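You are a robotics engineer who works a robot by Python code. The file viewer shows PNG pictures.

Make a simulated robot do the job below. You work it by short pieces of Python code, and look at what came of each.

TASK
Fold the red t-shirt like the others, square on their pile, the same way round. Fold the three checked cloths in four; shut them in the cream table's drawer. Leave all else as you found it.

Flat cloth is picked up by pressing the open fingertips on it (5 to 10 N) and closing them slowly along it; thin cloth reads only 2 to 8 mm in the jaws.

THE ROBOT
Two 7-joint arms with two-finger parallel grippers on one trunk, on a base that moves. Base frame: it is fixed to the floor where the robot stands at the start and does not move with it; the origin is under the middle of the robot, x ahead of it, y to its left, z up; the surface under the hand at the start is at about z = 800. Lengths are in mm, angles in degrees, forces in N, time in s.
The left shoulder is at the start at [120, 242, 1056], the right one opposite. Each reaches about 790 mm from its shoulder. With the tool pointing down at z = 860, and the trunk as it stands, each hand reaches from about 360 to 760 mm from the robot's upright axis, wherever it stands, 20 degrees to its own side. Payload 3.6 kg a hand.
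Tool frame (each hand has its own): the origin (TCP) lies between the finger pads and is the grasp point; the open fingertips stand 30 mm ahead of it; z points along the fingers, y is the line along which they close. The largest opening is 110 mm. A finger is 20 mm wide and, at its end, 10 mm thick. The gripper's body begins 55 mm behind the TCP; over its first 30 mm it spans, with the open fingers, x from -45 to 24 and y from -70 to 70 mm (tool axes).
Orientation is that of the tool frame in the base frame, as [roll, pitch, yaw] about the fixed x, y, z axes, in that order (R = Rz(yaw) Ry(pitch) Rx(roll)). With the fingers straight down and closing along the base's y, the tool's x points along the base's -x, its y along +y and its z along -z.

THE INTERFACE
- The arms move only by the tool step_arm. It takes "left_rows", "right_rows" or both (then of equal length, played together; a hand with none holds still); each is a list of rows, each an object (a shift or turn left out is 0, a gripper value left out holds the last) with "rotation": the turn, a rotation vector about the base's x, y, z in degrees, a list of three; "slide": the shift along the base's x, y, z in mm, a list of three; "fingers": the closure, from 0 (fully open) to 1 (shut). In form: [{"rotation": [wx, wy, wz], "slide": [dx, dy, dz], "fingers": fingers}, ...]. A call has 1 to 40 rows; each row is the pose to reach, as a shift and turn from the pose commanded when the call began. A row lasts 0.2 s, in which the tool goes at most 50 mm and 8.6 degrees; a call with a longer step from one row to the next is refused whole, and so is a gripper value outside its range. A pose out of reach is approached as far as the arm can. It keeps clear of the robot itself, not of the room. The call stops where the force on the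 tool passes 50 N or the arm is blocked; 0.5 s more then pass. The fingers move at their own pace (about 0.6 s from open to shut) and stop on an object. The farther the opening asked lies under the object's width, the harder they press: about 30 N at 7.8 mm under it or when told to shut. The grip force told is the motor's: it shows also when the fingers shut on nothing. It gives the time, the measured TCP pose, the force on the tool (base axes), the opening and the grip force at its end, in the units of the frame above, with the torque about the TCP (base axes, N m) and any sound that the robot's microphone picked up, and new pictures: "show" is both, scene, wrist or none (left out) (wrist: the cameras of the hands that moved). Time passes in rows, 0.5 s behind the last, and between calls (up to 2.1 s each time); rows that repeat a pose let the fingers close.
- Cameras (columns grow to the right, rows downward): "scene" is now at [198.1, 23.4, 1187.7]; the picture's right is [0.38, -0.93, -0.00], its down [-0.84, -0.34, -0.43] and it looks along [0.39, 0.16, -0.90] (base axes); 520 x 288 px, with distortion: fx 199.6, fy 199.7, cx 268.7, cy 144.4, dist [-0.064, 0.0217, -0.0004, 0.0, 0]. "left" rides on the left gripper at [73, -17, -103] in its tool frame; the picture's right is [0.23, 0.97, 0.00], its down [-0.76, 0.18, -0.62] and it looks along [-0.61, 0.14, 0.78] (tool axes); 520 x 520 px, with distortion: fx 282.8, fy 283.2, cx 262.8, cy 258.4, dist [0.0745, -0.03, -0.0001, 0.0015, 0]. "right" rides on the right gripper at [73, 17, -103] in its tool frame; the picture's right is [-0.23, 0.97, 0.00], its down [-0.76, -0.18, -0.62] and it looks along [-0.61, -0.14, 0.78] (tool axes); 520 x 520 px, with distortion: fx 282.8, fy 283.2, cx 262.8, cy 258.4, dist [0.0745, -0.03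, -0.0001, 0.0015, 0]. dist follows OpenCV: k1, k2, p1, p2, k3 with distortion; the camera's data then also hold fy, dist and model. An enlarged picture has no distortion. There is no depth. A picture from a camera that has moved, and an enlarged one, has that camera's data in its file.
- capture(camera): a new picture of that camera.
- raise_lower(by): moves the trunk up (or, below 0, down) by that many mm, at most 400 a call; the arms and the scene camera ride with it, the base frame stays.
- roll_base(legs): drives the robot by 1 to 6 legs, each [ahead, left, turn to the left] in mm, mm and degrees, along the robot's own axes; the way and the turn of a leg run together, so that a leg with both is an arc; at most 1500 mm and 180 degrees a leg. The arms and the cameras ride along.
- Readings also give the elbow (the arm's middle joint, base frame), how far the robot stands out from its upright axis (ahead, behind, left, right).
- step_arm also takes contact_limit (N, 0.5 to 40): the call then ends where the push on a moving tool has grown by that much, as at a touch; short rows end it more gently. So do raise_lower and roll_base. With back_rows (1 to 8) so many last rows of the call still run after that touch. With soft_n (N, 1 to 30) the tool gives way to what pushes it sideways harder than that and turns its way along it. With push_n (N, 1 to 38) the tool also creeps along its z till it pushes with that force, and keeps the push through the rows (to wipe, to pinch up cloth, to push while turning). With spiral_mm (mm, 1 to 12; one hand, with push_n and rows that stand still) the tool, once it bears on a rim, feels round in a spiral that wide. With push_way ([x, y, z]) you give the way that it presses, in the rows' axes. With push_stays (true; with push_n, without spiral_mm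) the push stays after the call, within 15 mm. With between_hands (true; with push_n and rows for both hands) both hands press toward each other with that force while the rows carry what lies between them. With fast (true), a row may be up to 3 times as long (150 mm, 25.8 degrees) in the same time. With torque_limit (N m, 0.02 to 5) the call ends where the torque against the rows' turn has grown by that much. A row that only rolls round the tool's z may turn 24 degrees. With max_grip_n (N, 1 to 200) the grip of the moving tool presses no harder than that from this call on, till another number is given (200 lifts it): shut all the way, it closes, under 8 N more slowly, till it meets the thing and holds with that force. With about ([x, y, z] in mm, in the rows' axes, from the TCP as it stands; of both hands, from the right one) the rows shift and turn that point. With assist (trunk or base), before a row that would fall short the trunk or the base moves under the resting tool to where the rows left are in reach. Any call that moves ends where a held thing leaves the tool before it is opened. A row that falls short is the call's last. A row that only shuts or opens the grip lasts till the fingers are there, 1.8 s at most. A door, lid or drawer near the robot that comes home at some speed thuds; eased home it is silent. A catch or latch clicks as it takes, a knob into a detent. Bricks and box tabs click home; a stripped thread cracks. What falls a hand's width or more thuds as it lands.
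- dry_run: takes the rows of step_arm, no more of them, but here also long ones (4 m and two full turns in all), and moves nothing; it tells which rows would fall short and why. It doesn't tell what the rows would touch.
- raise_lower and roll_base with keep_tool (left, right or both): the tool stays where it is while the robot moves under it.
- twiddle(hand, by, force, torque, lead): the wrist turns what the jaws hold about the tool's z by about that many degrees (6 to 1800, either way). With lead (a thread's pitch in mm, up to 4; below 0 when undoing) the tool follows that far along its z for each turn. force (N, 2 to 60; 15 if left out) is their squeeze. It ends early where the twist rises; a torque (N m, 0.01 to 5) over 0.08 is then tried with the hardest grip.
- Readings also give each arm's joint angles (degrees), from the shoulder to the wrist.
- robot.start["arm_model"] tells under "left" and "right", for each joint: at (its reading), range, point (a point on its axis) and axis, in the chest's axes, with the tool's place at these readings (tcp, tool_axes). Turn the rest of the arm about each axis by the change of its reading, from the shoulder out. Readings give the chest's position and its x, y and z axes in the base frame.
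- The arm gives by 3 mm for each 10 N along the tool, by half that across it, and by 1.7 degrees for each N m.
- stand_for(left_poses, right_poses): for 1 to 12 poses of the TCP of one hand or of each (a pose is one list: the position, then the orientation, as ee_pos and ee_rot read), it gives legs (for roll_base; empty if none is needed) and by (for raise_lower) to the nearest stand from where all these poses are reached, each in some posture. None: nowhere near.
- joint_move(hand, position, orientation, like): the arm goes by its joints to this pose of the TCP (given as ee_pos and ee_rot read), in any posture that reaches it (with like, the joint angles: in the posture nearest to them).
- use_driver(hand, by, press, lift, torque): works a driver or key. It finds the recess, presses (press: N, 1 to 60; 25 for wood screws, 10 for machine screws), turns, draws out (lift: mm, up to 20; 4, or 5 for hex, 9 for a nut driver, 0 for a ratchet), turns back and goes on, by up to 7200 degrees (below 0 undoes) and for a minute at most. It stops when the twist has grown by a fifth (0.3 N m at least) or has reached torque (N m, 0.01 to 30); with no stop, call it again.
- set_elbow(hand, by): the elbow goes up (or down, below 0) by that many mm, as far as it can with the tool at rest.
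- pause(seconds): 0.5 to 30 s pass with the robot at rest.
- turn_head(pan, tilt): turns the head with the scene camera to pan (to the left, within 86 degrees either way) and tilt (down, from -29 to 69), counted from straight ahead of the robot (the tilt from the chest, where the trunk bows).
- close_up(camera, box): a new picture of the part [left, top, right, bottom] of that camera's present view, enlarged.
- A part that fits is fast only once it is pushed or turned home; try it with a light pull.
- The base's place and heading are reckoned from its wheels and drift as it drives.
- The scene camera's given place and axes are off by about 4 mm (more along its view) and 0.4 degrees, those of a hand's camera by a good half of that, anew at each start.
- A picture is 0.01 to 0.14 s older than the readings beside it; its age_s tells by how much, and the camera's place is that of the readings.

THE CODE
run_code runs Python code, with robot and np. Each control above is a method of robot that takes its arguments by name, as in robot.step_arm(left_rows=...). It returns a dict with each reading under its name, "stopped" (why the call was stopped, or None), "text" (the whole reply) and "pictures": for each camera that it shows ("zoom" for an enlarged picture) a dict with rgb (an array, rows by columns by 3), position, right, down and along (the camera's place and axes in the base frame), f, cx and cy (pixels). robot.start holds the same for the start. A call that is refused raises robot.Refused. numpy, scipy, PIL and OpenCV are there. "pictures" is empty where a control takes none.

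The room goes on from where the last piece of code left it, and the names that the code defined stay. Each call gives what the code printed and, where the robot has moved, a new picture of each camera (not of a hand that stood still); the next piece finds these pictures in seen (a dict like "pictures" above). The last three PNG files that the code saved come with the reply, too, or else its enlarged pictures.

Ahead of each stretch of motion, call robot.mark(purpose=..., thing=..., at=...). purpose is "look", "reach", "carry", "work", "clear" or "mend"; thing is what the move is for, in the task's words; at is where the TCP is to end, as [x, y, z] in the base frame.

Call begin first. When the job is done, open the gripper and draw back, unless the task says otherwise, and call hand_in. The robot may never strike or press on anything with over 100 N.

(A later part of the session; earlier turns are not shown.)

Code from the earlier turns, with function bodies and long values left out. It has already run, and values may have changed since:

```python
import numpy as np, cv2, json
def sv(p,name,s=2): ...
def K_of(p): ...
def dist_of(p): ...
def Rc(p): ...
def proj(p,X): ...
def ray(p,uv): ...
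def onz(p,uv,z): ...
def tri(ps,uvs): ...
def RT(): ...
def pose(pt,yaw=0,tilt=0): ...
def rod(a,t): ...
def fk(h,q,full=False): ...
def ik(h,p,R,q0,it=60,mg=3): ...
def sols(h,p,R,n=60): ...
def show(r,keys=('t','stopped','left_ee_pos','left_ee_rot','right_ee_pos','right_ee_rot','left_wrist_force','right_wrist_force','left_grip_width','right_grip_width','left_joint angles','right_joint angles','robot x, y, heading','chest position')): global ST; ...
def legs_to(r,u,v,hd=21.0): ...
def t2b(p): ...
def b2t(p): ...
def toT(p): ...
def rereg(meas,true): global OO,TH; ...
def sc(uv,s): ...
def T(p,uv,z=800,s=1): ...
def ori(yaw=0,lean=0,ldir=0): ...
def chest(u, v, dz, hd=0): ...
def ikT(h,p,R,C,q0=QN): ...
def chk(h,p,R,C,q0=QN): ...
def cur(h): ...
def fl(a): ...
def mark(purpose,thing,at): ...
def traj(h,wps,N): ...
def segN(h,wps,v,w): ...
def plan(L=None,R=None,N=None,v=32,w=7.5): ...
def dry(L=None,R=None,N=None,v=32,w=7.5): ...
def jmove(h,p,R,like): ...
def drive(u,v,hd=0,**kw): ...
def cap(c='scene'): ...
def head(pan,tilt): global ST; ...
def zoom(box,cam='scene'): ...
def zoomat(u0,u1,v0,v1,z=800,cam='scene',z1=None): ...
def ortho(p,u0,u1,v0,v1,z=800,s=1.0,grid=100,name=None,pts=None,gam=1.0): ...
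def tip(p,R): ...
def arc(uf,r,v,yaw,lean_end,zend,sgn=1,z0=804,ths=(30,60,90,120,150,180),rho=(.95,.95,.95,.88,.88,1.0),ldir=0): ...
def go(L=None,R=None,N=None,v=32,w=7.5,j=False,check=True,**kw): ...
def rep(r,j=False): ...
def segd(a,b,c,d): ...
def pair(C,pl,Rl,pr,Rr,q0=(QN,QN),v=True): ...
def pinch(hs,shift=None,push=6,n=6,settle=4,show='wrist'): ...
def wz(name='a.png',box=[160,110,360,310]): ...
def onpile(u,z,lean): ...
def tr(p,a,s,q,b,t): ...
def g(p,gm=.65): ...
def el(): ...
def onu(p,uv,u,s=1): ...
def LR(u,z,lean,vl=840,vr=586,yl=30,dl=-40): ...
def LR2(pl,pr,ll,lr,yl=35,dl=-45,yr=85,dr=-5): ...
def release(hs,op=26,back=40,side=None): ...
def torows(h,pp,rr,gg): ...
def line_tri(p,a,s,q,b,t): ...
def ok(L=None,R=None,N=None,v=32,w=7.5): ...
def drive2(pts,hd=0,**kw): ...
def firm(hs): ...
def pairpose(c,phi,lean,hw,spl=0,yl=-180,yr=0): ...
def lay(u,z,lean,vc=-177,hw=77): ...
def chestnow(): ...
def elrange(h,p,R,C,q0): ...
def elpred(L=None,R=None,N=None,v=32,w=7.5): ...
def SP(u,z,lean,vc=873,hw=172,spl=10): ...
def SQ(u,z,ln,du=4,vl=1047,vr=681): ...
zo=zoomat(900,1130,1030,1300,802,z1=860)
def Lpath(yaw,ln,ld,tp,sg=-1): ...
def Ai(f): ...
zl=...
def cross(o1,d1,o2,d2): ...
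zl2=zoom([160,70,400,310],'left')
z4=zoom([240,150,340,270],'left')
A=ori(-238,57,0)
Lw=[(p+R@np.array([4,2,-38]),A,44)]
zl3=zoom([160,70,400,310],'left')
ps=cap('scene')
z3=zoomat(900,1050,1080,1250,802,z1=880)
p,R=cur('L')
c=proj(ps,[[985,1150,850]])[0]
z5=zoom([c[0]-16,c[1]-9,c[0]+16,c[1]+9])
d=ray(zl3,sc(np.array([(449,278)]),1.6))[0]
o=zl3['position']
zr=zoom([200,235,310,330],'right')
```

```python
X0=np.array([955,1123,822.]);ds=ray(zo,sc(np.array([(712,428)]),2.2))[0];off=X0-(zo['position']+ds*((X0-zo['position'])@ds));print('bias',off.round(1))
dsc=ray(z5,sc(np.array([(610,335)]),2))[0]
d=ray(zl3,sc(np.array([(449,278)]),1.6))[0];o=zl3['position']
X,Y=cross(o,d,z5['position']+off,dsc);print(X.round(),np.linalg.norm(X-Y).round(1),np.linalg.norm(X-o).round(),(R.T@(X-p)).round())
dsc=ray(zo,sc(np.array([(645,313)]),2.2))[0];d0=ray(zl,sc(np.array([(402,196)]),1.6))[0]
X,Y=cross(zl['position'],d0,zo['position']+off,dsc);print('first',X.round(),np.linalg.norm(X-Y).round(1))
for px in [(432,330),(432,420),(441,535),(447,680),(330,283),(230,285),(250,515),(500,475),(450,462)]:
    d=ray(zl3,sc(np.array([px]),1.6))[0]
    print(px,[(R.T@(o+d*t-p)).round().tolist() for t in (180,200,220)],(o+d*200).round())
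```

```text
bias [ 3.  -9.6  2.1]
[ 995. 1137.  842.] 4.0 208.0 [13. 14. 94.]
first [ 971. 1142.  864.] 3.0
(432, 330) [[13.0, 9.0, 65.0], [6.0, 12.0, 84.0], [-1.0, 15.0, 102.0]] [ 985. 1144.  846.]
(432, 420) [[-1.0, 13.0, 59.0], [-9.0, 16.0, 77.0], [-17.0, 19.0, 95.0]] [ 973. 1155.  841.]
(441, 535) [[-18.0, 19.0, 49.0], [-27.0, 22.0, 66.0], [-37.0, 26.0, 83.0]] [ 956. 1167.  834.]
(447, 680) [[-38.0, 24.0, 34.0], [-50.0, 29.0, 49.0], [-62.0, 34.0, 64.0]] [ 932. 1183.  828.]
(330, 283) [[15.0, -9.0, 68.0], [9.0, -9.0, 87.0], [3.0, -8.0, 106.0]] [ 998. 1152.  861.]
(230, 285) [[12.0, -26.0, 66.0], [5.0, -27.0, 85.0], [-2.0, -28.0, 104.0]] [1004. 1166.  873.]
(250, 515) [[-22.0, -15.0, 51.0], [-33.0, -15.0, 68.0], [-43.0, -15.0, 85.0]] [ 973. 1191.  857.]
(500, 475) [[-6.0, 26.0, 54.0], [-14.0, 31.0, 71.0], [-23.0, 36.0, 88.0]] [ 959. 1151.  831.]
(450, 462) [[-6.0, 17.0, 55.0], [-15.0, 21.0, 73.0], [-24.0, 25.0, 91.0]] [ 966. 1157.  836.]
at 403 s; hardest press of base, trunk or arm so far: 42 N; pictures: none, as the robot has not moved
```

```python
for a,b in [((533,434),(471,418)),((650,385),(575,402)),((470,238),(487,245)),((548,278),(525,300)),((718,452),(612,492)),((478,300),(470,305))]:
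    X,e=tr(zl2,a,1.6,zl3,b,1.6);print(X,e,(R.T@(X-p)).round())
z6=zoom([255,135,345,225],'left');sv(g(z6),'b.png',1.7)
```

```text
[ 976.1 1151.9  826.1] 1.0 [-12.  26.  87.]
[ 957.5 1131.3  834.3] 1.7 [ 4. 40. 67.]
[ 993.8 1128.2  840.9] 1.2 [20. 20. 94.]
[ 987.3 1129.8  828.1] 1.5 [11. 31. 96.]
[ 949.  1137.8  817.2] 0.7 [-12.  53.  70.]
[ 995.7 1139.   829.9] 0.3 [  6.  21. 102.]
at 403 s; hardest press of base, trunk or arm so far: 42 N; pictures: b.png
```

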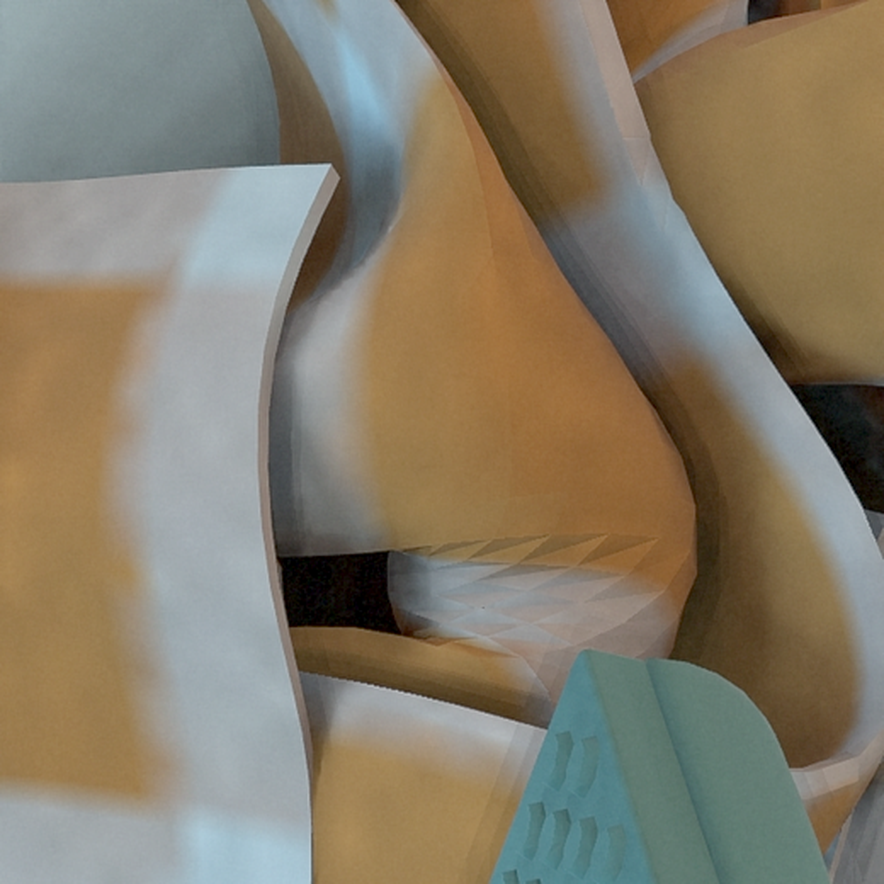

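```python
B=ori(90,36,8)
Aw=ori(-10,52,-25)
def Aj(f):return ori(-238+(228)*f,57-5*f,-25*f)
Lw=[(tip((880,1185,930),Aj(.12)),Aj(.12),40),(tip((790,1235,975),Aj(.45)),Aj(.45),36),(tip((730,1225,985),Aj(.75)),Aj(.75),32),(tip((700,1190,975),Aw),Aw,30)]
Rw=[(tip((845,915,888),B),B,34),(tip((890,1015,868),B),B,34),(tip((912,1058,845),B),B,34),(tip((915,1062,840),B),B,34)]
N=[5,10,9,8]
t=ok(L=Lw,R=Rw,N=N);print(t);E=elpred(L=Lw,R=Rw,N=N);print(E)
for yaw,ld in [(-10,-25)]:
    print(elrange('L',Lw[-1][0],Aw,chestnow(),E['L'][2]))
```

```text
every row is in reach
{'L': ([462, 1471, 926], [462, 1471, 926], [46, 33, -34, 140, 68, -113, 87]), 'R': ([534, 719, 978], [570, 853, 1001], [73, 1, -59, 57, 50, -82, -18])}
([([416, 1285, 851], [30, -5, -11, 140, 63, -138, 62]), ([501, 1508, 1259], [136, 42, -134, 140, 45, -59, 133])], [46, 33, -34, 140, 67, -113, 87], array([ 462., 1470.,  925.]))
at 403 s; hardest press of base, trunk or arm so far: 42 N; pictures: scene
```

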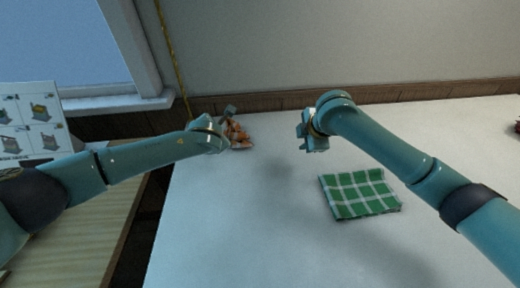

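```python
def Aj(f):return ori(-238+(228)*f,57-27*f,-25*f)
Lw=[(tip((880,1185,930),Aj(.12)),Aj(.12),40),(tip((800,1230,975),Aj(.45)),Aj(.45),36),(tip((745,1235,995),Aj(.75)),Aj(.75),32),(tip((710,1220,1000),Aj(1)),Aj(1),30)]
t=ok(L=Lw,R=Rw,N=N);print(t);E=elpred(L=Lw,R=Rw,N=N);print(E)
if t.startswith('every') and min(E['R'][0][2],E['L'][0][2])>960:
    mark('reach','orange checked cloth',Rw[-1][0])
    r=go(L=Lw,R=Rw,N=N,j=True);el()
    pr=cap('right');zr=zoom([130,90,370,330],'right');sv(g(zr),'b.png',1.6)
    zs=zoomat(880,1050,1000,1250,802,z1=880);sv(g(zs),'a.png',2)
```

```text
every row is in reach
{'L': ([520, 1503, 1039], [520, 1519, 1083], [85, 45, -60, 124, 105, -112, 98]), 'R': ([534, 719, 978], [570, 853, 1001], [73, 1, -59, 57, 50, -82, -18])}
t 410.4 stopped: None
  L [ 697.  1226.  1026.2] z [ 0.45 -0.22 -0.86] y [ 0.21  0.97 -0.14] F [ 0.6  0.7 -0.2] w 31.2 g 0.1 [  86   46  -61  125  104 -110   98]
  R [ 897.8 1059.8  864.1] z [ 0.58  0.08 -0.81] y [-0.81  0.03 -0.58] F [ 0.4  0.7 -0.4] w 33.6 g 0.0 [ 73   1 -58  57  50 -82 -18]
  * hardest press of base, trunk or arm so far: 42 N | stops so far: 1
  base [ 198. 1072.] 0.0 chest [ 268. 1075. 1138.]
elbows [ 518. 1522. 1088.] [ 569.  853. 1000.]
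at 410 s; hardest press of base, trunk or arm so far: 42 N; pictures: scene, right, left, b.png, a.png
```

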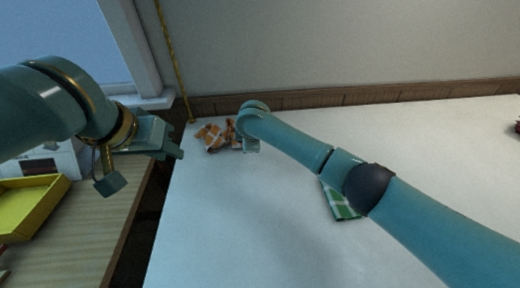

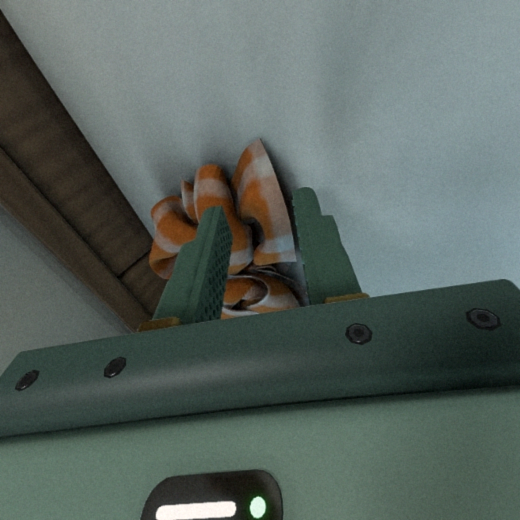

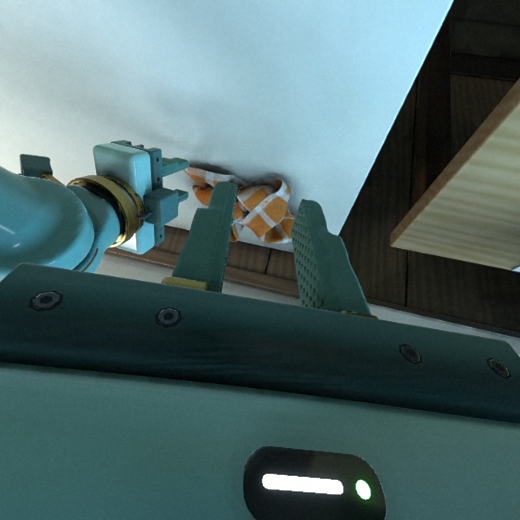

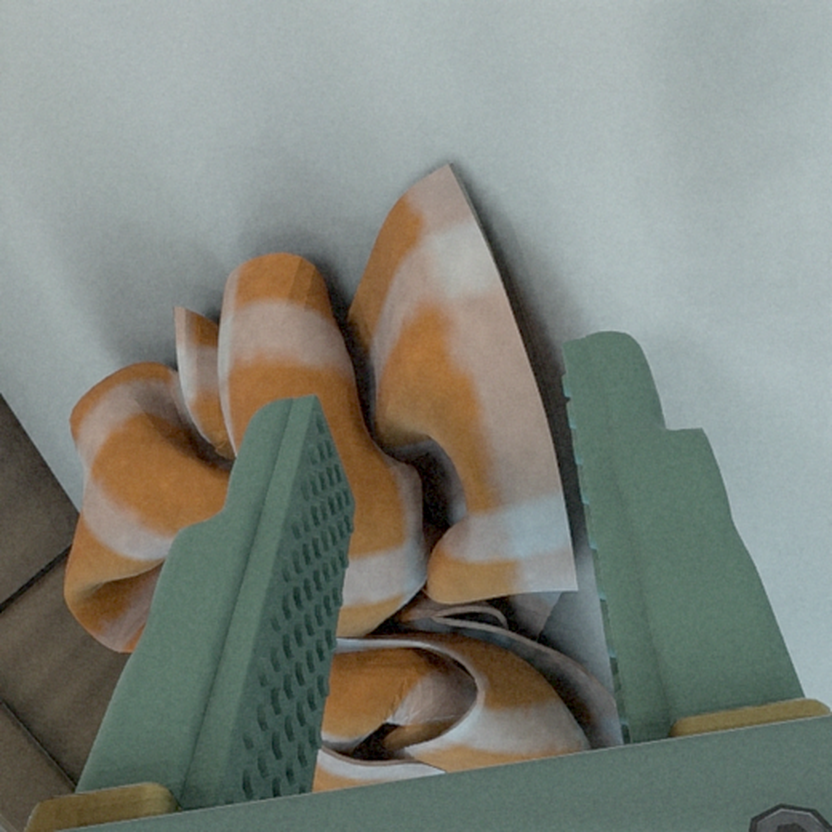

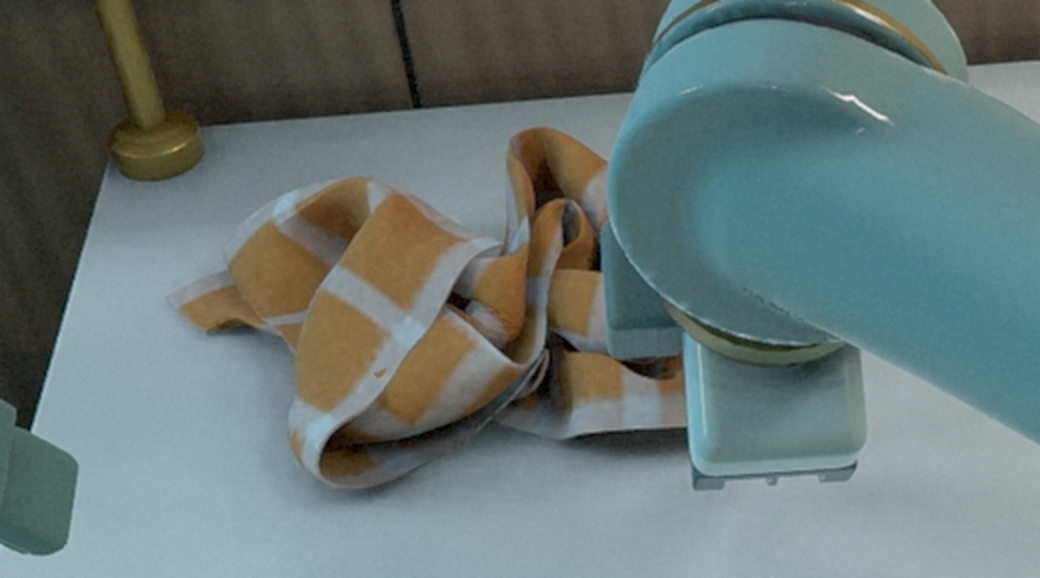

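```python
print('tip',T(zr,[(450,163)],803,1.6))
def trb(a,b,q,s=1.6):
    d=ray(q,sc(np.array([b]),s))[0];dsc=ray(zo,sc(np.array([a]),2.2))[0]
    X,Y=cross(q['position'],d,zo['position']+off,dsc);return X.round(),np.linalg.norm(X-Y).round(1)
for a,b in [((997,487),(450,163)),((976,493),(477,218)),((950,498),(503,290)),((842,508),(560,495)),((803,511),(570,555)),((885,427),(378,420))]:
    print(trb(a,b,zr))
pl=cap('left');zl=zoom([160,140,240,220],'left');sv(g(zl),'a.png',1.5)
```

```text
tip [[ 936. 1040.  803.]]
(array([ 920., 1031.,  822.]), np.float64(5.5))
(array([ 916., 1038.,  824.]), np.float64(5.5))
(array([ 911., 1047.,  828.]), np.float64(6.1))
(array([ 906., 1081.,  833.]), np.float64(5.9))
(array([ 906., 1094.,  834.]), np.float64(6.6))
(array([ 931., 1064.,  842.]), np.float64(4.6))
at 410 s; hardest press of base, trunk or arm so far: 42 N; pictures: a.png
```

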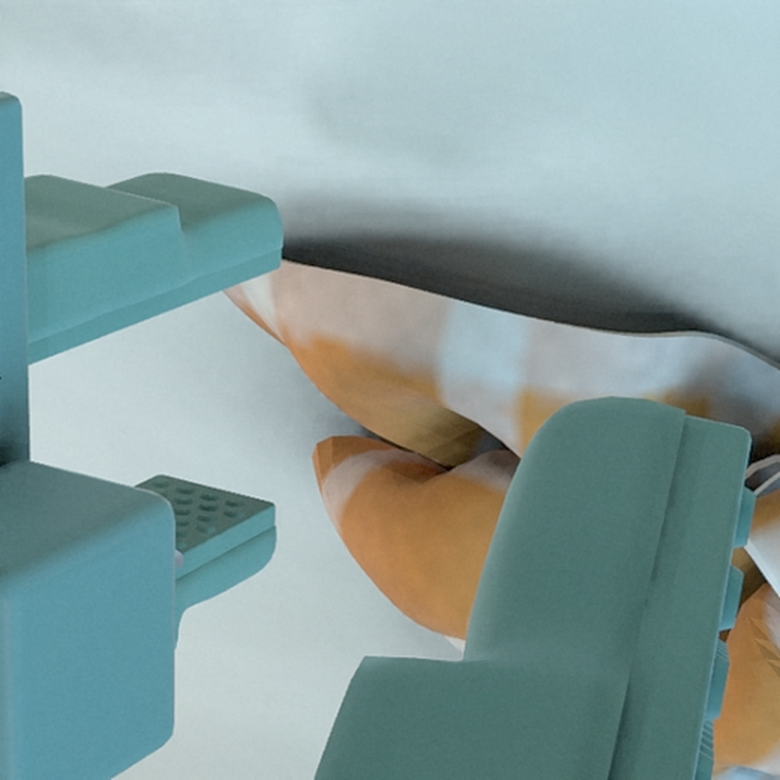

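```python
X0=np.array([936,1040,803.]);ds=ray(zo,sc(np.array([(997,487)]),2.2))[0];off=X0-(zo['position']+ds*((X0-zo['position'])@ds));print(off.round(1))
for a,b in [((976,493),(477,218)),((950,498),(503,290)),((842,508),(560,495)),((803,511),(570,555)),((885,427),(378,420)),((945,415),(280,253))]:
    print(trb(a,b,zr))
```

```text
[3.9 1.6 4.2]
(array([ 930., 1048.,  807.]), np.float64(0.2))
(array([ 923., 1057.,  813.]), np.float64(1.1))
(array([ 914., 1092.,  822.]), np.float64(1.6))
(array([ 914., 1105.,  824.]), np.float64(2.6))
(array([ 946., 1076.,  830.]), np.float64(2.4))
(array([ 977., 1055.,  811.]), np.float64(6.5))
at 410 s; hardest press of base, trunk or arm so far: 42 N; pictures: none, as the robot has not moved
```

```python
B=ori(102,42,12);yv=-B[:,1];print(yv)
low=np.array([938,1069,809.]);f=np.array([np.cos(np.radians(12)),np.sin(np.radians(12)),0])
Rw=[(tip(low-32*f+24*yv+[0,0,1],B),B,48),(tip(low+24*yv,B),B,48)]
t=ok(R=Rw,N=[4,4]);print(t,elpred(R=Rw,N=[4,4]))
mark('reach','orange checked cloth',Rw[-1][0])
r=go(R=Rw,N=[4,4],contact_limit=8)
zr=zoom([130,90,370,330],'right');sv(g(zr),'b.png',1.6)
zl=zoom([160,140,240,220],'left');sv(g(zl),'a.png',1.5)
```

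```text
[0.72690533 0.1545085  0.66913061]
every row is in reach {'R': ([565, 841, 991], [573, 879, 1016], [76, -4, -63, 41, 46, -60, -38])}
t 413.2 stopped: stopped in row 8 (right hand): the force on the tool changed by as much as was asked; the commanded pose now lies on the row's line, as far along as the tool got
  L [ 696.7 1226.4 1025.8] z [ 0.45 -0.22 -0.86] y [ 0.21  0.97 -0.14] F [ 0.5  0.7 -0.3] w 31.2 g 0.0 
  R [ 932.  1068.3  847.9] z [ 0.65  0.14 -0.74] y [-0.73 -0.15 -0.67] F [-0.6 -0.3  3.3] w 47.6 g 0.1 
  * hardest press of base, trunk or arm so far: 42 N | stops so far: 1 | stopped in row 8 (right hand): the force on the tool changed by as much as was asked; the commanded pose now lies on the row's line, as far along as the tool got
at 413 s; hardest press of base, trunk or arm so far: 42 N; pictures: scene, right, b.png, a.png
```

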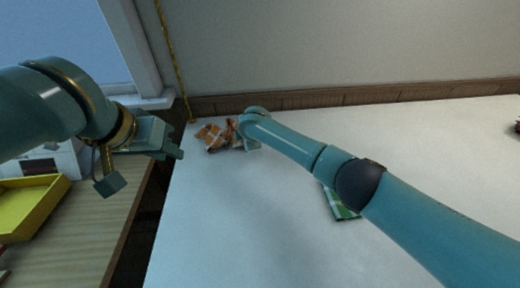

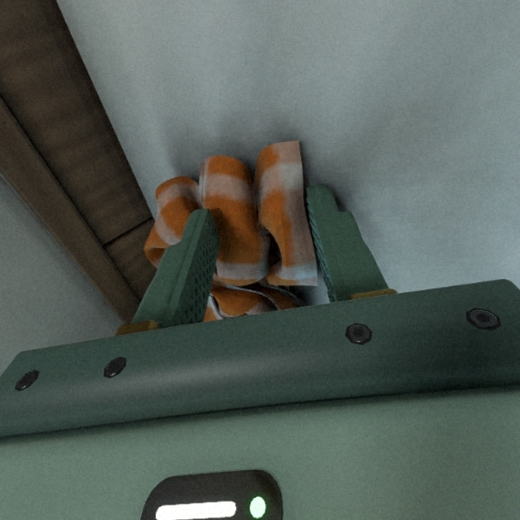

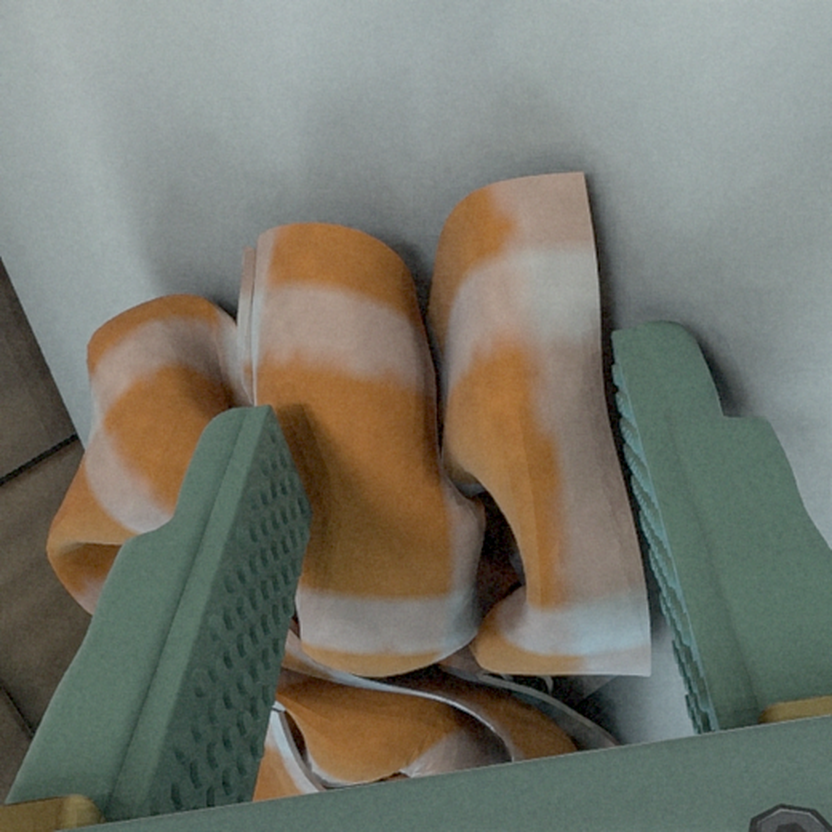

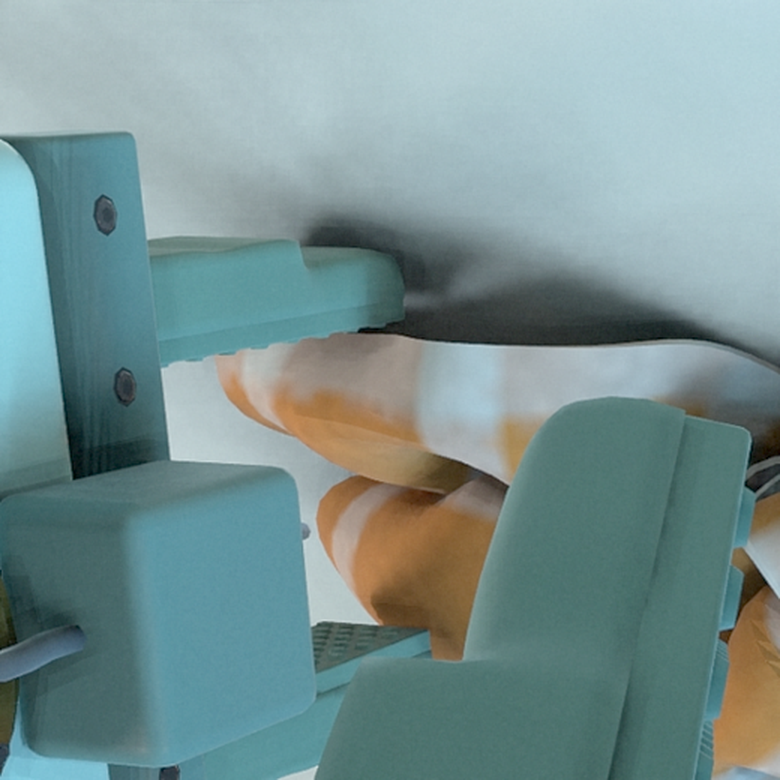

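```python
print('tip',T(zr,[(585,173),(430,300)],803,1.6),'edge',T(zr,[(600,300),(612,420),(640,560)],811,1.6),'top',T(zr,[(470,280),(480,380)],826,1.6),'valley',T(zr,[(432,330),(441,450)],820,1.6))
for ln in (28,31,34):
    B=ori(98,ln,8);print(ln,ok(R=[(tip((938,1060,842),B),B,24),(tip((950,1061,806),B),B,24)])[:120])
```

```text
tip [[ 945. 1042.  803.]
 [ 978. 1073.  803.]] edge [[ 937. 1055.  811.]
 [ 934. 1075.  811.]
 [ 927. 1101.  811.]] top [[ 947. 1048.  826.]
 [ 947. 1064.  826.]] valley [[ 961. 1064.  820.]
 [ 962. 1088.  820.]]
28 right hand would fall short: row 4 (row 4: the arm is stretched; short by 19.0 mm and 0.0 degrees; the last pose is in r
31 right hand would fall short: row 4 (row 4: the arm is stretched; short by 5.0 mm and 0.0 degrees; the last pose is in re
34 every row is in reach
at 413 s; hardest press of base, trunk or arm so far: 42 N; pictures: scene
```

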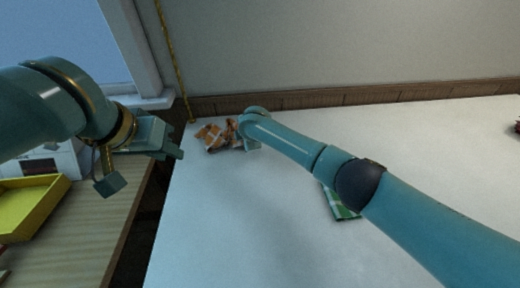

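```python
B=ori(98,35,8)
Rw=[(tip((939,1064,838),B),B,29),(tip((941.5,1063,819),B),B,28)]
mark('reach','orange checked cloth',Rw[-1][0])
r=go(R=Rw,N=[3,3])
zr=zoom([160,110,340,290],'right');sv(g(zr),'a.png',1.4)
```

```text
t 415.0 stopped: None
  L [ 696.8 1226.1 1025.8] z [ 0.45 -0.22 -0.86] y [ 0.21  0.97 -0.14] F [ 0.5  0.7 -0.2] w 31.2 g 0.0 
  R [ 924.3 1059.9  843.3] z [ 0.56  0.08 -0.82] y [-0.81 -0.12 -0.57] F [-0.2 -0.1  0.5] w 28.0 g 0.1 
  * hardest press of base, trunk or arm so far: 42 N | stops so far: 1
at 415 s; hardest press of base, trunk or arm so far: 42 N; pictures: scene, right, a.png
```

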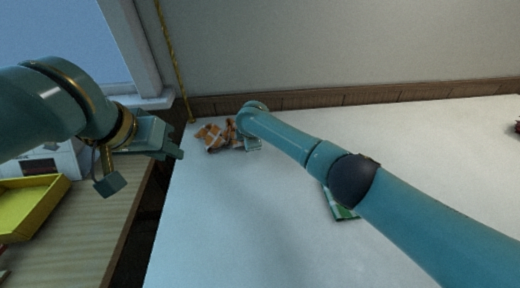

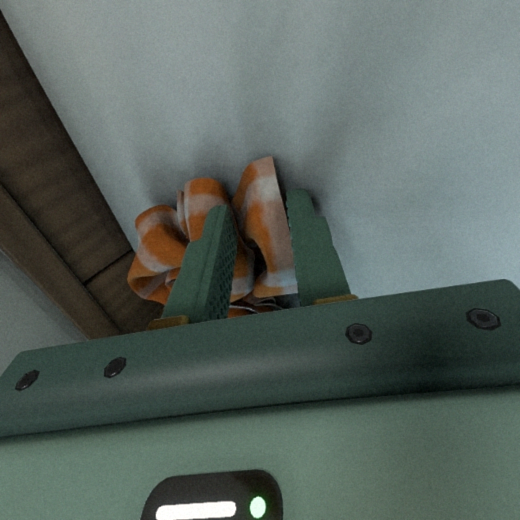

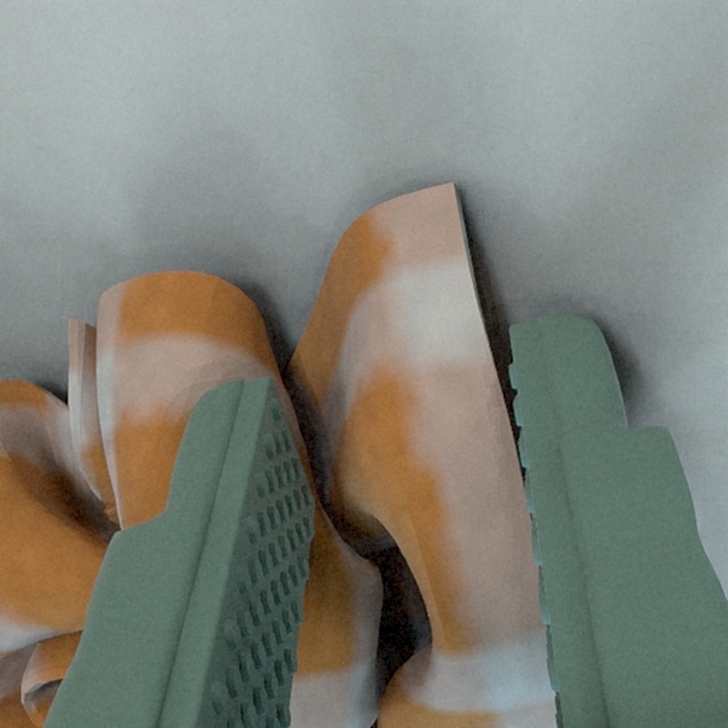

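```python
r=pinch('R',{'R':[2,0,0]},settle=3,n=6,push=6)
r=firm('R') or r
zr=zoom([160,110,340,290],'right');sv(g(zr),'a.png',1.4)
```

```text
t 419.2 stopped: None
  L [ 696.2 1226.  1025.9] z [ 0.45 -0.22 -0.86] y [ 0.21  0.97 -0.14] F [ 0.5  0.7 -0.2] w 31.2 g 0.1 
  R [ 933.2 1061.6  833.7] z [ 0.57  0.07 -0.82] y [-0.81 -0.12 -0.57] F [-3.3 -0.9  3.5] w 2.4 g 30.1 
  * hardest press of base, trunk or arm so far: 42 N | stops so far: 1
at 419 s; hardest press of base, trunk or arm so far: 42 N; pictures: scene, right, a.png
```

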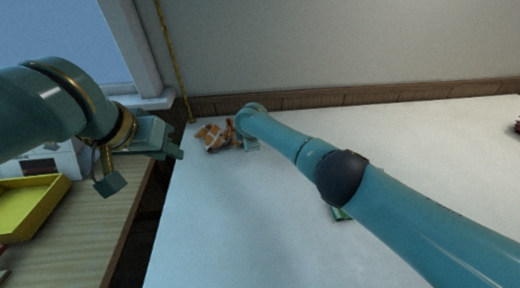

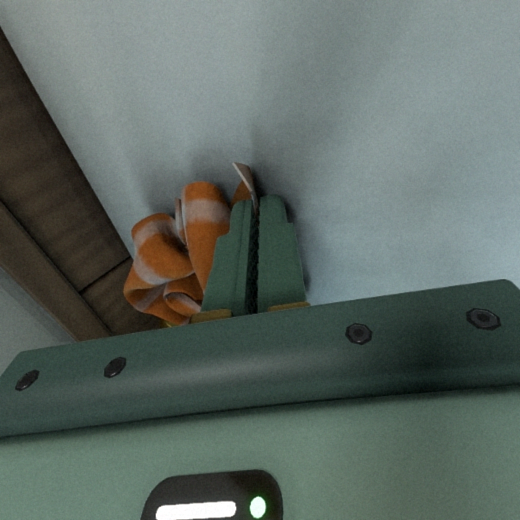

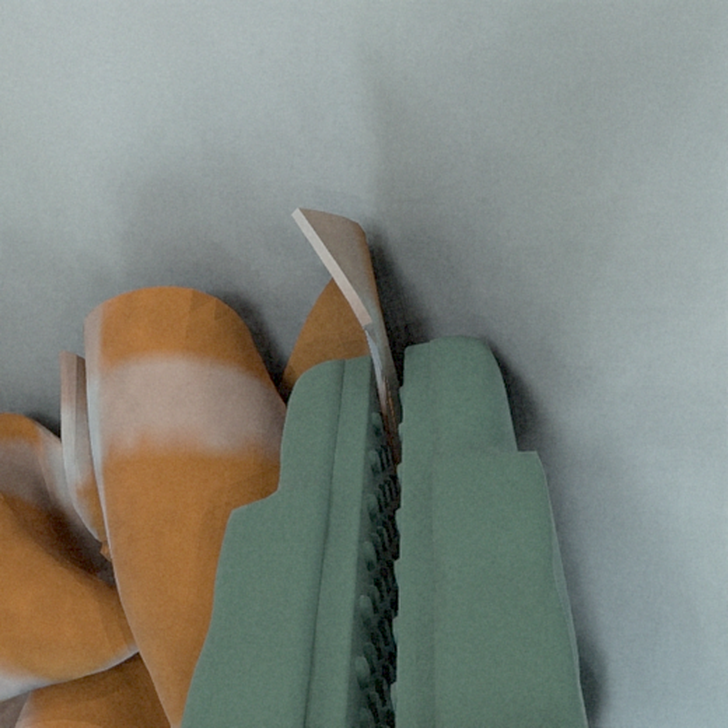

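```python
Bs=[ori(95,36,9),ori(92,46,10),ori(90,55,10)]
Rw=[(tip((925,1062,880),Bs[0]),Bs[0]),(tip((850,1020,1100),Bs[1]),Bs[1]),(tip((750,965,1300),Bs[2]),Bs[2])]
N=[4,8,10]
t=ok(R=Rw,N=N);print(t);E=elpred(R=Rw,N=N);print(E)
if t.startswith('every') and E['R'][0][2]>960:
    mark('carry','orange checked cloth',Rw[-1][0])
    r=go(R=Rw,N=N,j=True);el()
    ps=head(-10,34);sv(g(ps),'a.png',2)
    pl=cap('left');sv(g(pl),'b.png',1.5)
```

```text
every row is in reach
{'R': ([578, 846, 1020], [574, 737, 1214], [113, 22, -44, 103, 116, -147, 30])}
t 424.1 stopped: None
  L [ 696.6 1226.  1025.6] z [ 0.45 -0.22 -0.86] y [ 0.21  0.97 -0.14] F [ 0.2  0.5 -0.5] w 31.2 g 0.0 [  86   46  -61  125  104 -110   98]
  R [ 726.5  960.4 1315.2] z [ 0.81  0.14 -0.57] y [-0.59  0.07 -0.81] F [ 0.6 -0.2  0.3] w 2.4 g 30.1 [ 116   25  -49  103  114 -139   26]
  * hardest press of base, trunk or arm so far: 42 N | stops so far: 1
  base [ 198. 1072.] 0.0 chest [ 268. 1075. 1137.]
elbows [ 519. 1523. 1087.] [ 565.  722. 1227.]
at 426 s; hardest press of base, trunk or arm so far: 42 N; pictures: scene, right, a.png, b.png
```

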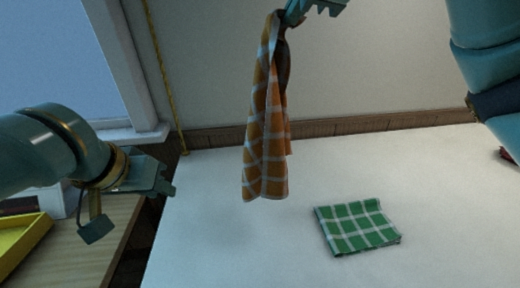

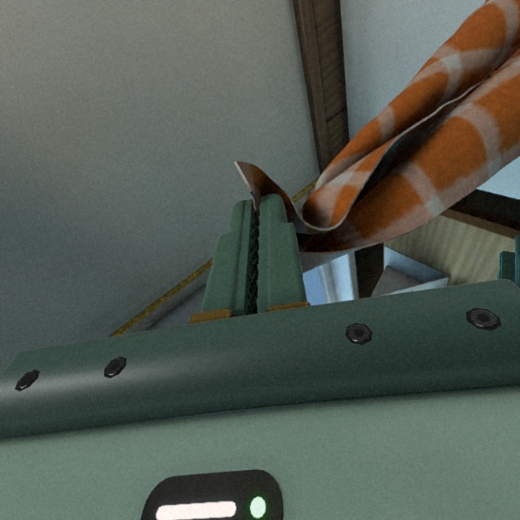

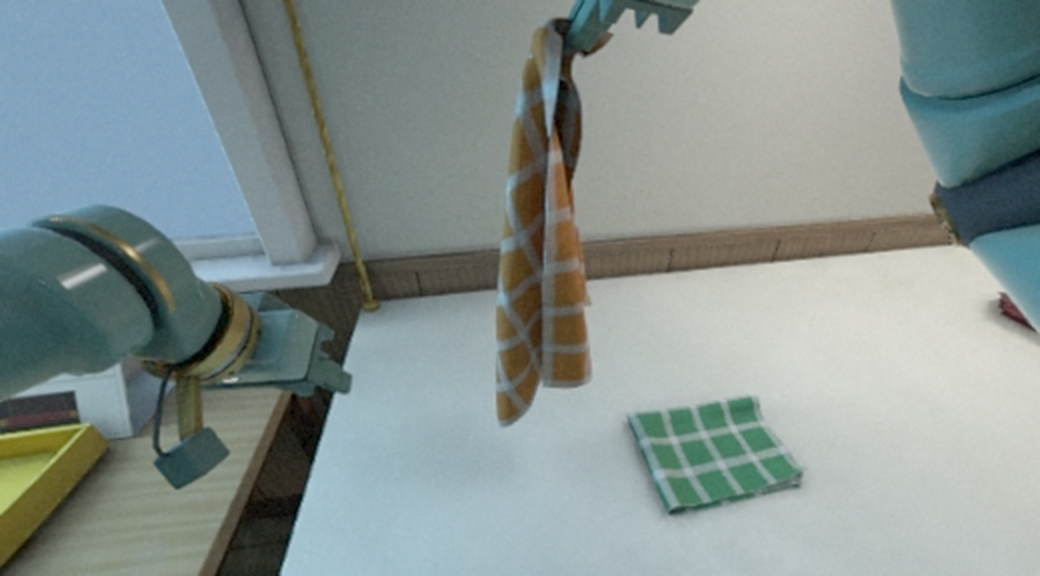

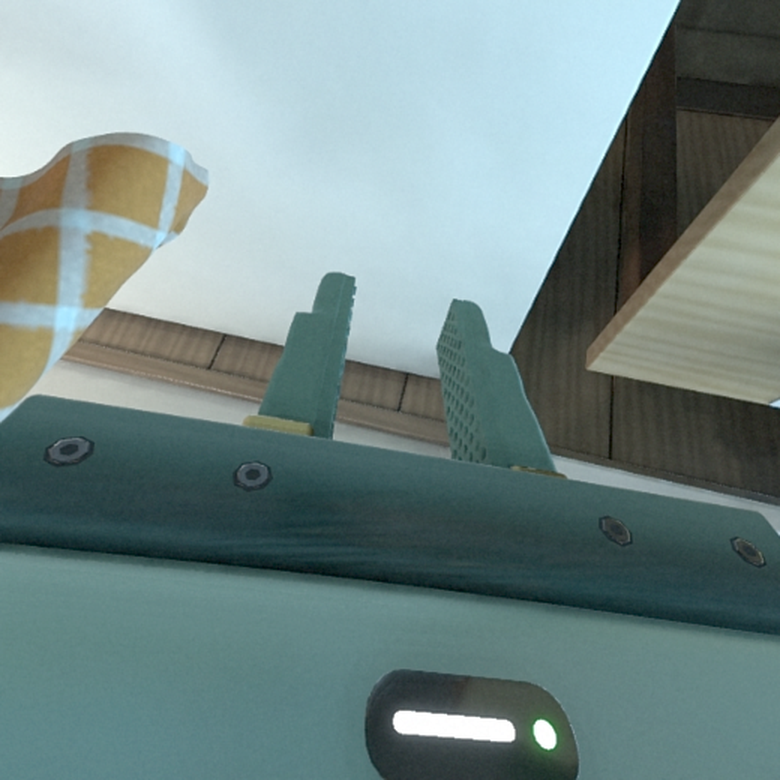

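```python
za=zoom([215,0,335,120]);zb=zoom([215,105,335,225])
sv(g(za),'a.png',2);sv(g(zb),'b.png',2)
zr=zoom([260,0,520,260],'right');sv(g(zr),'c.png',1.5)
```

```text
at 429 s; hardest press of base, trunk or arm so far: 42 N; pictures: a.png, b.png, c.png
```

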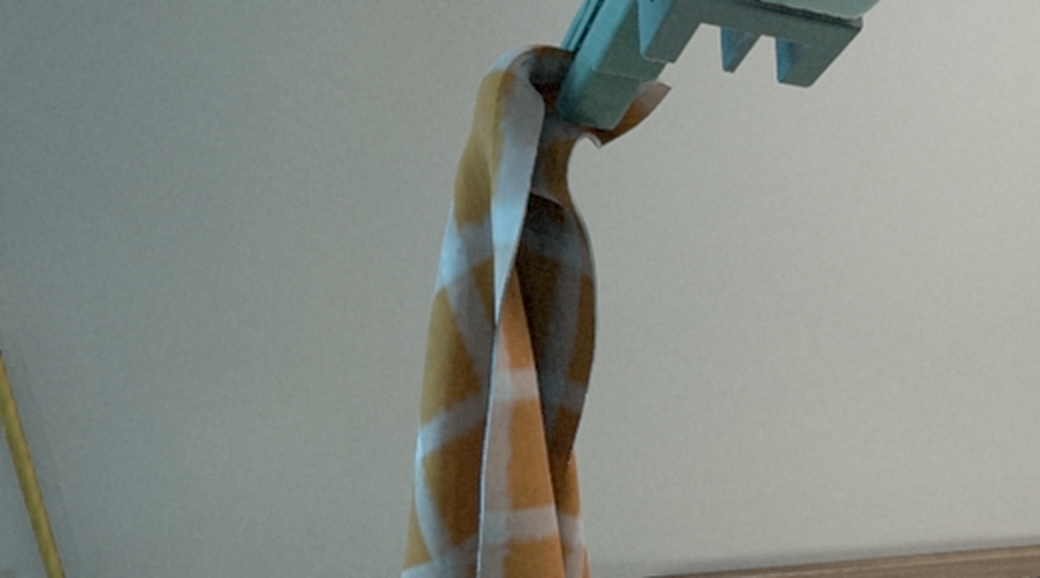

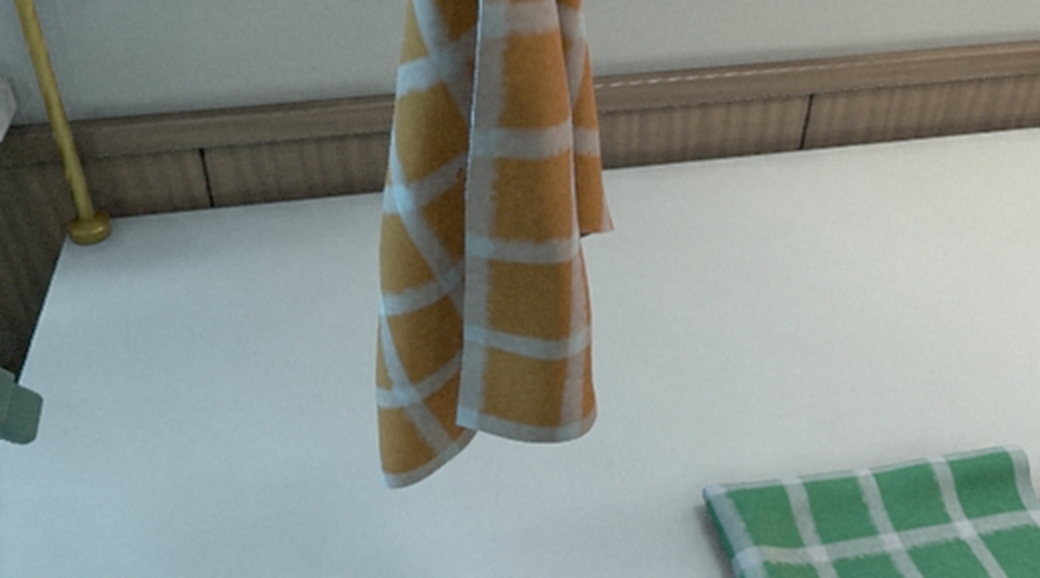

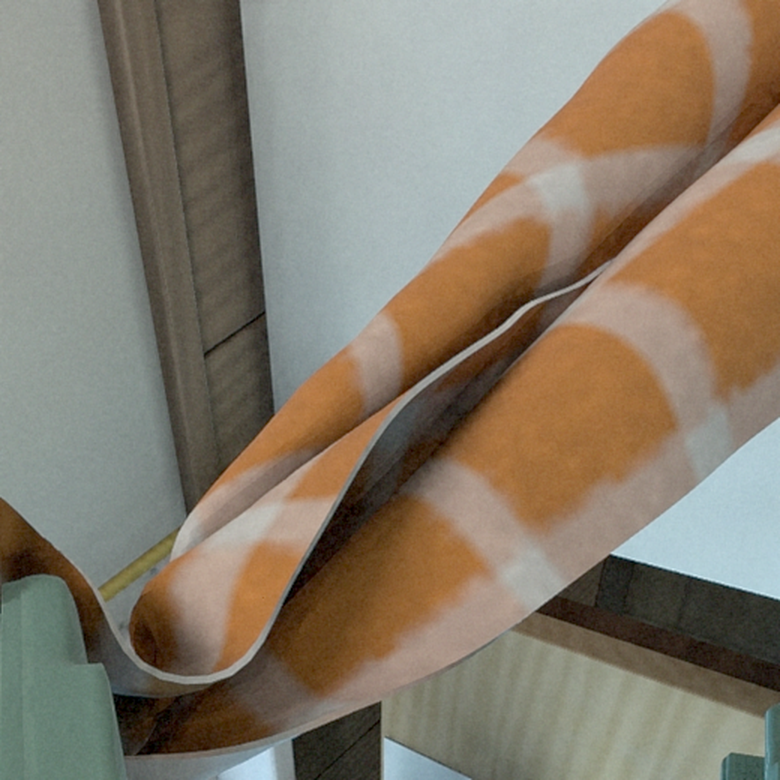

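```python
p,R=cur('R');tp=p+30*R[:,2];print(tp)
for u in (660,680,700,720,740):
    X=onu(zb,[(457,425),(540,443),(595,425),(470,150),(395,488)],u,2);print(X.tolist(),np.linalg.norm(X[0]-tp).round())
for az in (-50,-70,-85):
  for ln in (52,60):
    A=ori(az,ln,az);c=np.array([705,985,935.])
    f=np.array([np.cos(np.radians(az)),np.sin(np.radians(az)),0])
    Lw=[(tip(c-f*90+[0,0,15],A),A,30),(tip(c,A),A,30)]
    print(az,ln,ok(L=Lw)[:80],elpred(L=Lw))
```

```text
[ 750.97082991  964.8723793  1297.85702052]
[[660.0, 1025.0, 1004.0], [660.0, 989.0, 986.0], [660.0, 965.0, 993.0], [660.0, 1018.0, 1139.0], [660.0, 1053.0, 970.0]] 313.0
[[680.0, 1023.0, 982.0], [680.0, 984.0, 962.0], [680.0, 958.0, 969.0], [680.0, 1015.0, 1126.0], [680.0, 1053.0, 945.0]] 329.0
[[700.0, 1020.0, 959.0], [700.0, 979.0, 939.0], [700.0, 951.0, 946.0], [700.0, 1012.0, 1114.0], [700.0, 1052.0, 920.0]] 347.0
[[720.0, 1018.0, 937.0], [720.0, 974.0, 915.0], [720.0, 944.0, 923.0], [720.0, 1009.0, 1101.0], [720.0, 1052.0, 895.0]] 366.0
[[740.0, 1015.0, 915.0], [740.0, 969.0, 891.0], [740.0, 937.0, 900.0], [740.0, 1006.0, 1089.0], [740.0, 1052.0, 870.0]] 386.0
-50 52 every row is in reach {'L': ([538, 1409, 970], [547, 1386, 973], [67, 18, -67, 115, 58, -82, 59])}
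-50 60 every row is in reach {'L': ([518, 1424, 952], [530, 1401, 955], [63, 21, -67, 118, 46, -72, 57])}
-70 52 every row is in reach {'L': ([536, 1392, 959], [536, 1392, 959], [63, 18, -57, 108, 78, -75, 22])}
-70 60 every row is in reach {'L': ([518, 1405, 941], [518, 1405, 941], [58, 21, -56, 110, 74, -64, 15])}
-85 52 every row is in reach {'L': ([541, 1381, 961], [541, 1381, 961], [64, 16, -52, 98, 97, -80, 0])}
-85 60 every row is in reach {'L': ([524, 1391, 943], [524, 1391, 943], [59, 18, -50, 99, 97, -71, -9])}
at 429 s; hardest press of base, trunk or arm so far: 42 N; pictures: scene
```

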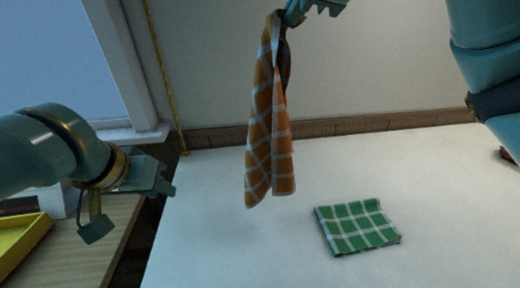

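```python
A=ori(-62,53,-62)
Lw=[(tip((672,1088,955),A),A,30)]
t=ok(L=Lw,N=[10]);E=elpred(L=Lw,N=[10]);print(t,E)
if t.startswith('every') and E['L'][0][2]>945:
    mark('reach','orange checked cloth',Lw[-1][0])
    r=go(L=Lw,N=[10],j=True);el()
    zb=zoom([205,125,325,225]);zl=zoom([130,60,390,320],'left');sv(g(zb),'a.png',2);sv(g(zl),'b.png',1.6)
```

```text
every row is in reach {'L': ([492, 1491, 974], [492, 1491, 974], [59, 38, -52, 128, 78, -75, 34])}
t 431.9 stopped: None
  L [ 660.6 1109.   972.8] z [ 0.38 -0.7  -0.6 ] y [0.88 0.47 0.  ] F [-0.1  0.8 -0.8] w 31.2 g 0.1 [ 60  38 -53 128  78 -74  34]
  R [ 726.8  960.7 1315.1] z [ 0.81  0.14 -0.57] y [-0.59  0.07 -0.81] F [-0.  -0.1 -0.4] w 2.4 g 30.4 [ 116   25  -49  103  114 -139   26]
  * hardest press of base, trunk or arm so far: 42 N | stops so far: 1
  base [ 198. 1072.] 0.0 chest [ 268. 1075. 1139.]
elbows [ 492. 1492.  976.] [ 565.  722. 1227.]
at 432 s; hardest press of base, trunk or arm so far: 42 N; pictures: scene, left, a.png, b.png
```

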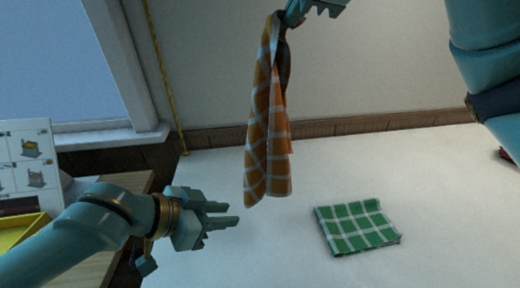

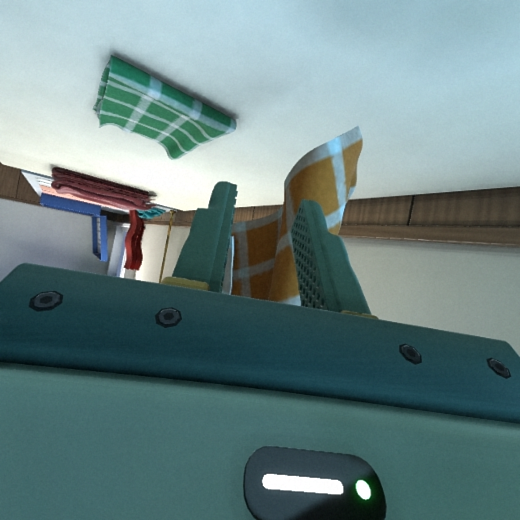

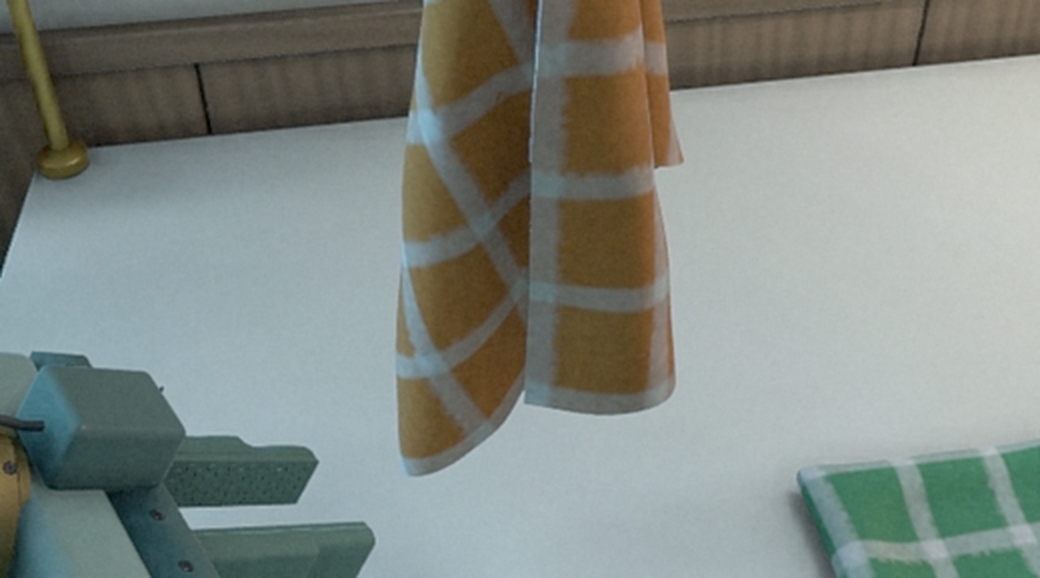

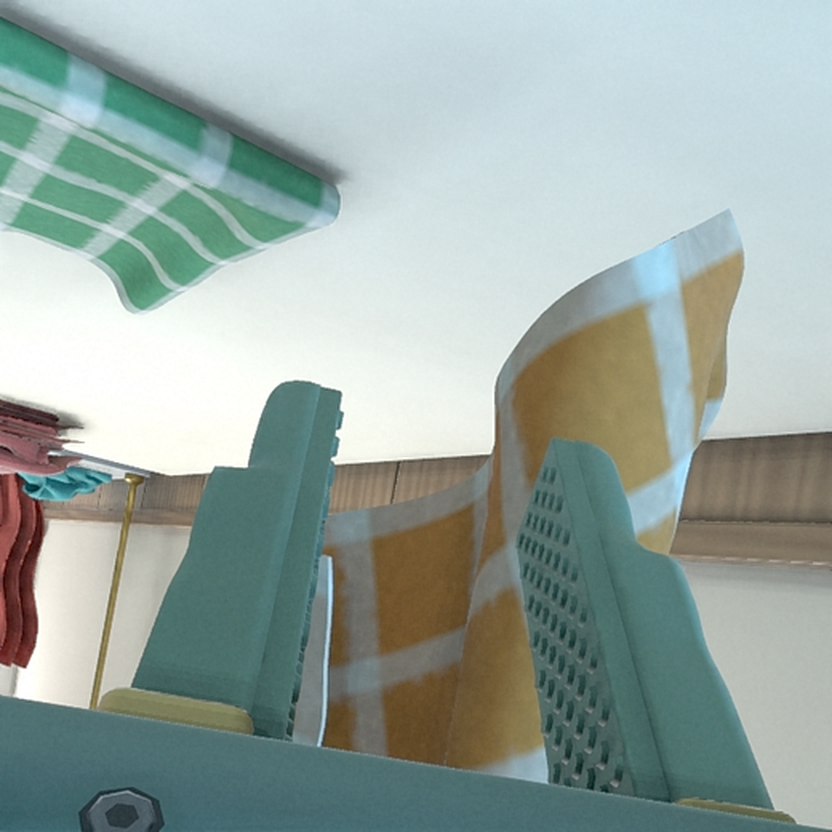

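```python
X,e=tr(zb,(525,403),2,zl,(331,557),1.6);print(X,e)
d=ray(zl,sc(np.array([(331,557)]),1.6))[0];o=zl['position'];print(o+d*((X-o)@d),np.degrees(np.arctan2(d[1],d[0])))
print(tr(zb,(527,290),2,zl,(322,740),1.6))
print('diag',tr(zb,(408,475),2,zl,(730,210),1.6))
print(onu(zb,[(600,415),(675,395)],X[0]+5,2))
print('green fold far corner',tr(zb,(798,478),2,zl,(338,205),1.6))
```

```text
[ 695.6 1014.1  963.8] 4.3
[ 698.47666204 1015.61658839  966.18663299] -60.36744778040426
(array([ 706.6, 1010.3, 1011. ]), np.float64(2.1))
diag (array([ 752.7, 1064.5,  864.5]), np.float64(8.3))
[[701. 980. 939.]
 [701. 948. 945.]]
green fold far corner (array([756.6, 857.2, 809.9]), np.float64(6.2))
at 432 s; hardest press of base, trunk or arm so far: 42 N; pictures: none, as the robot has not moved
```

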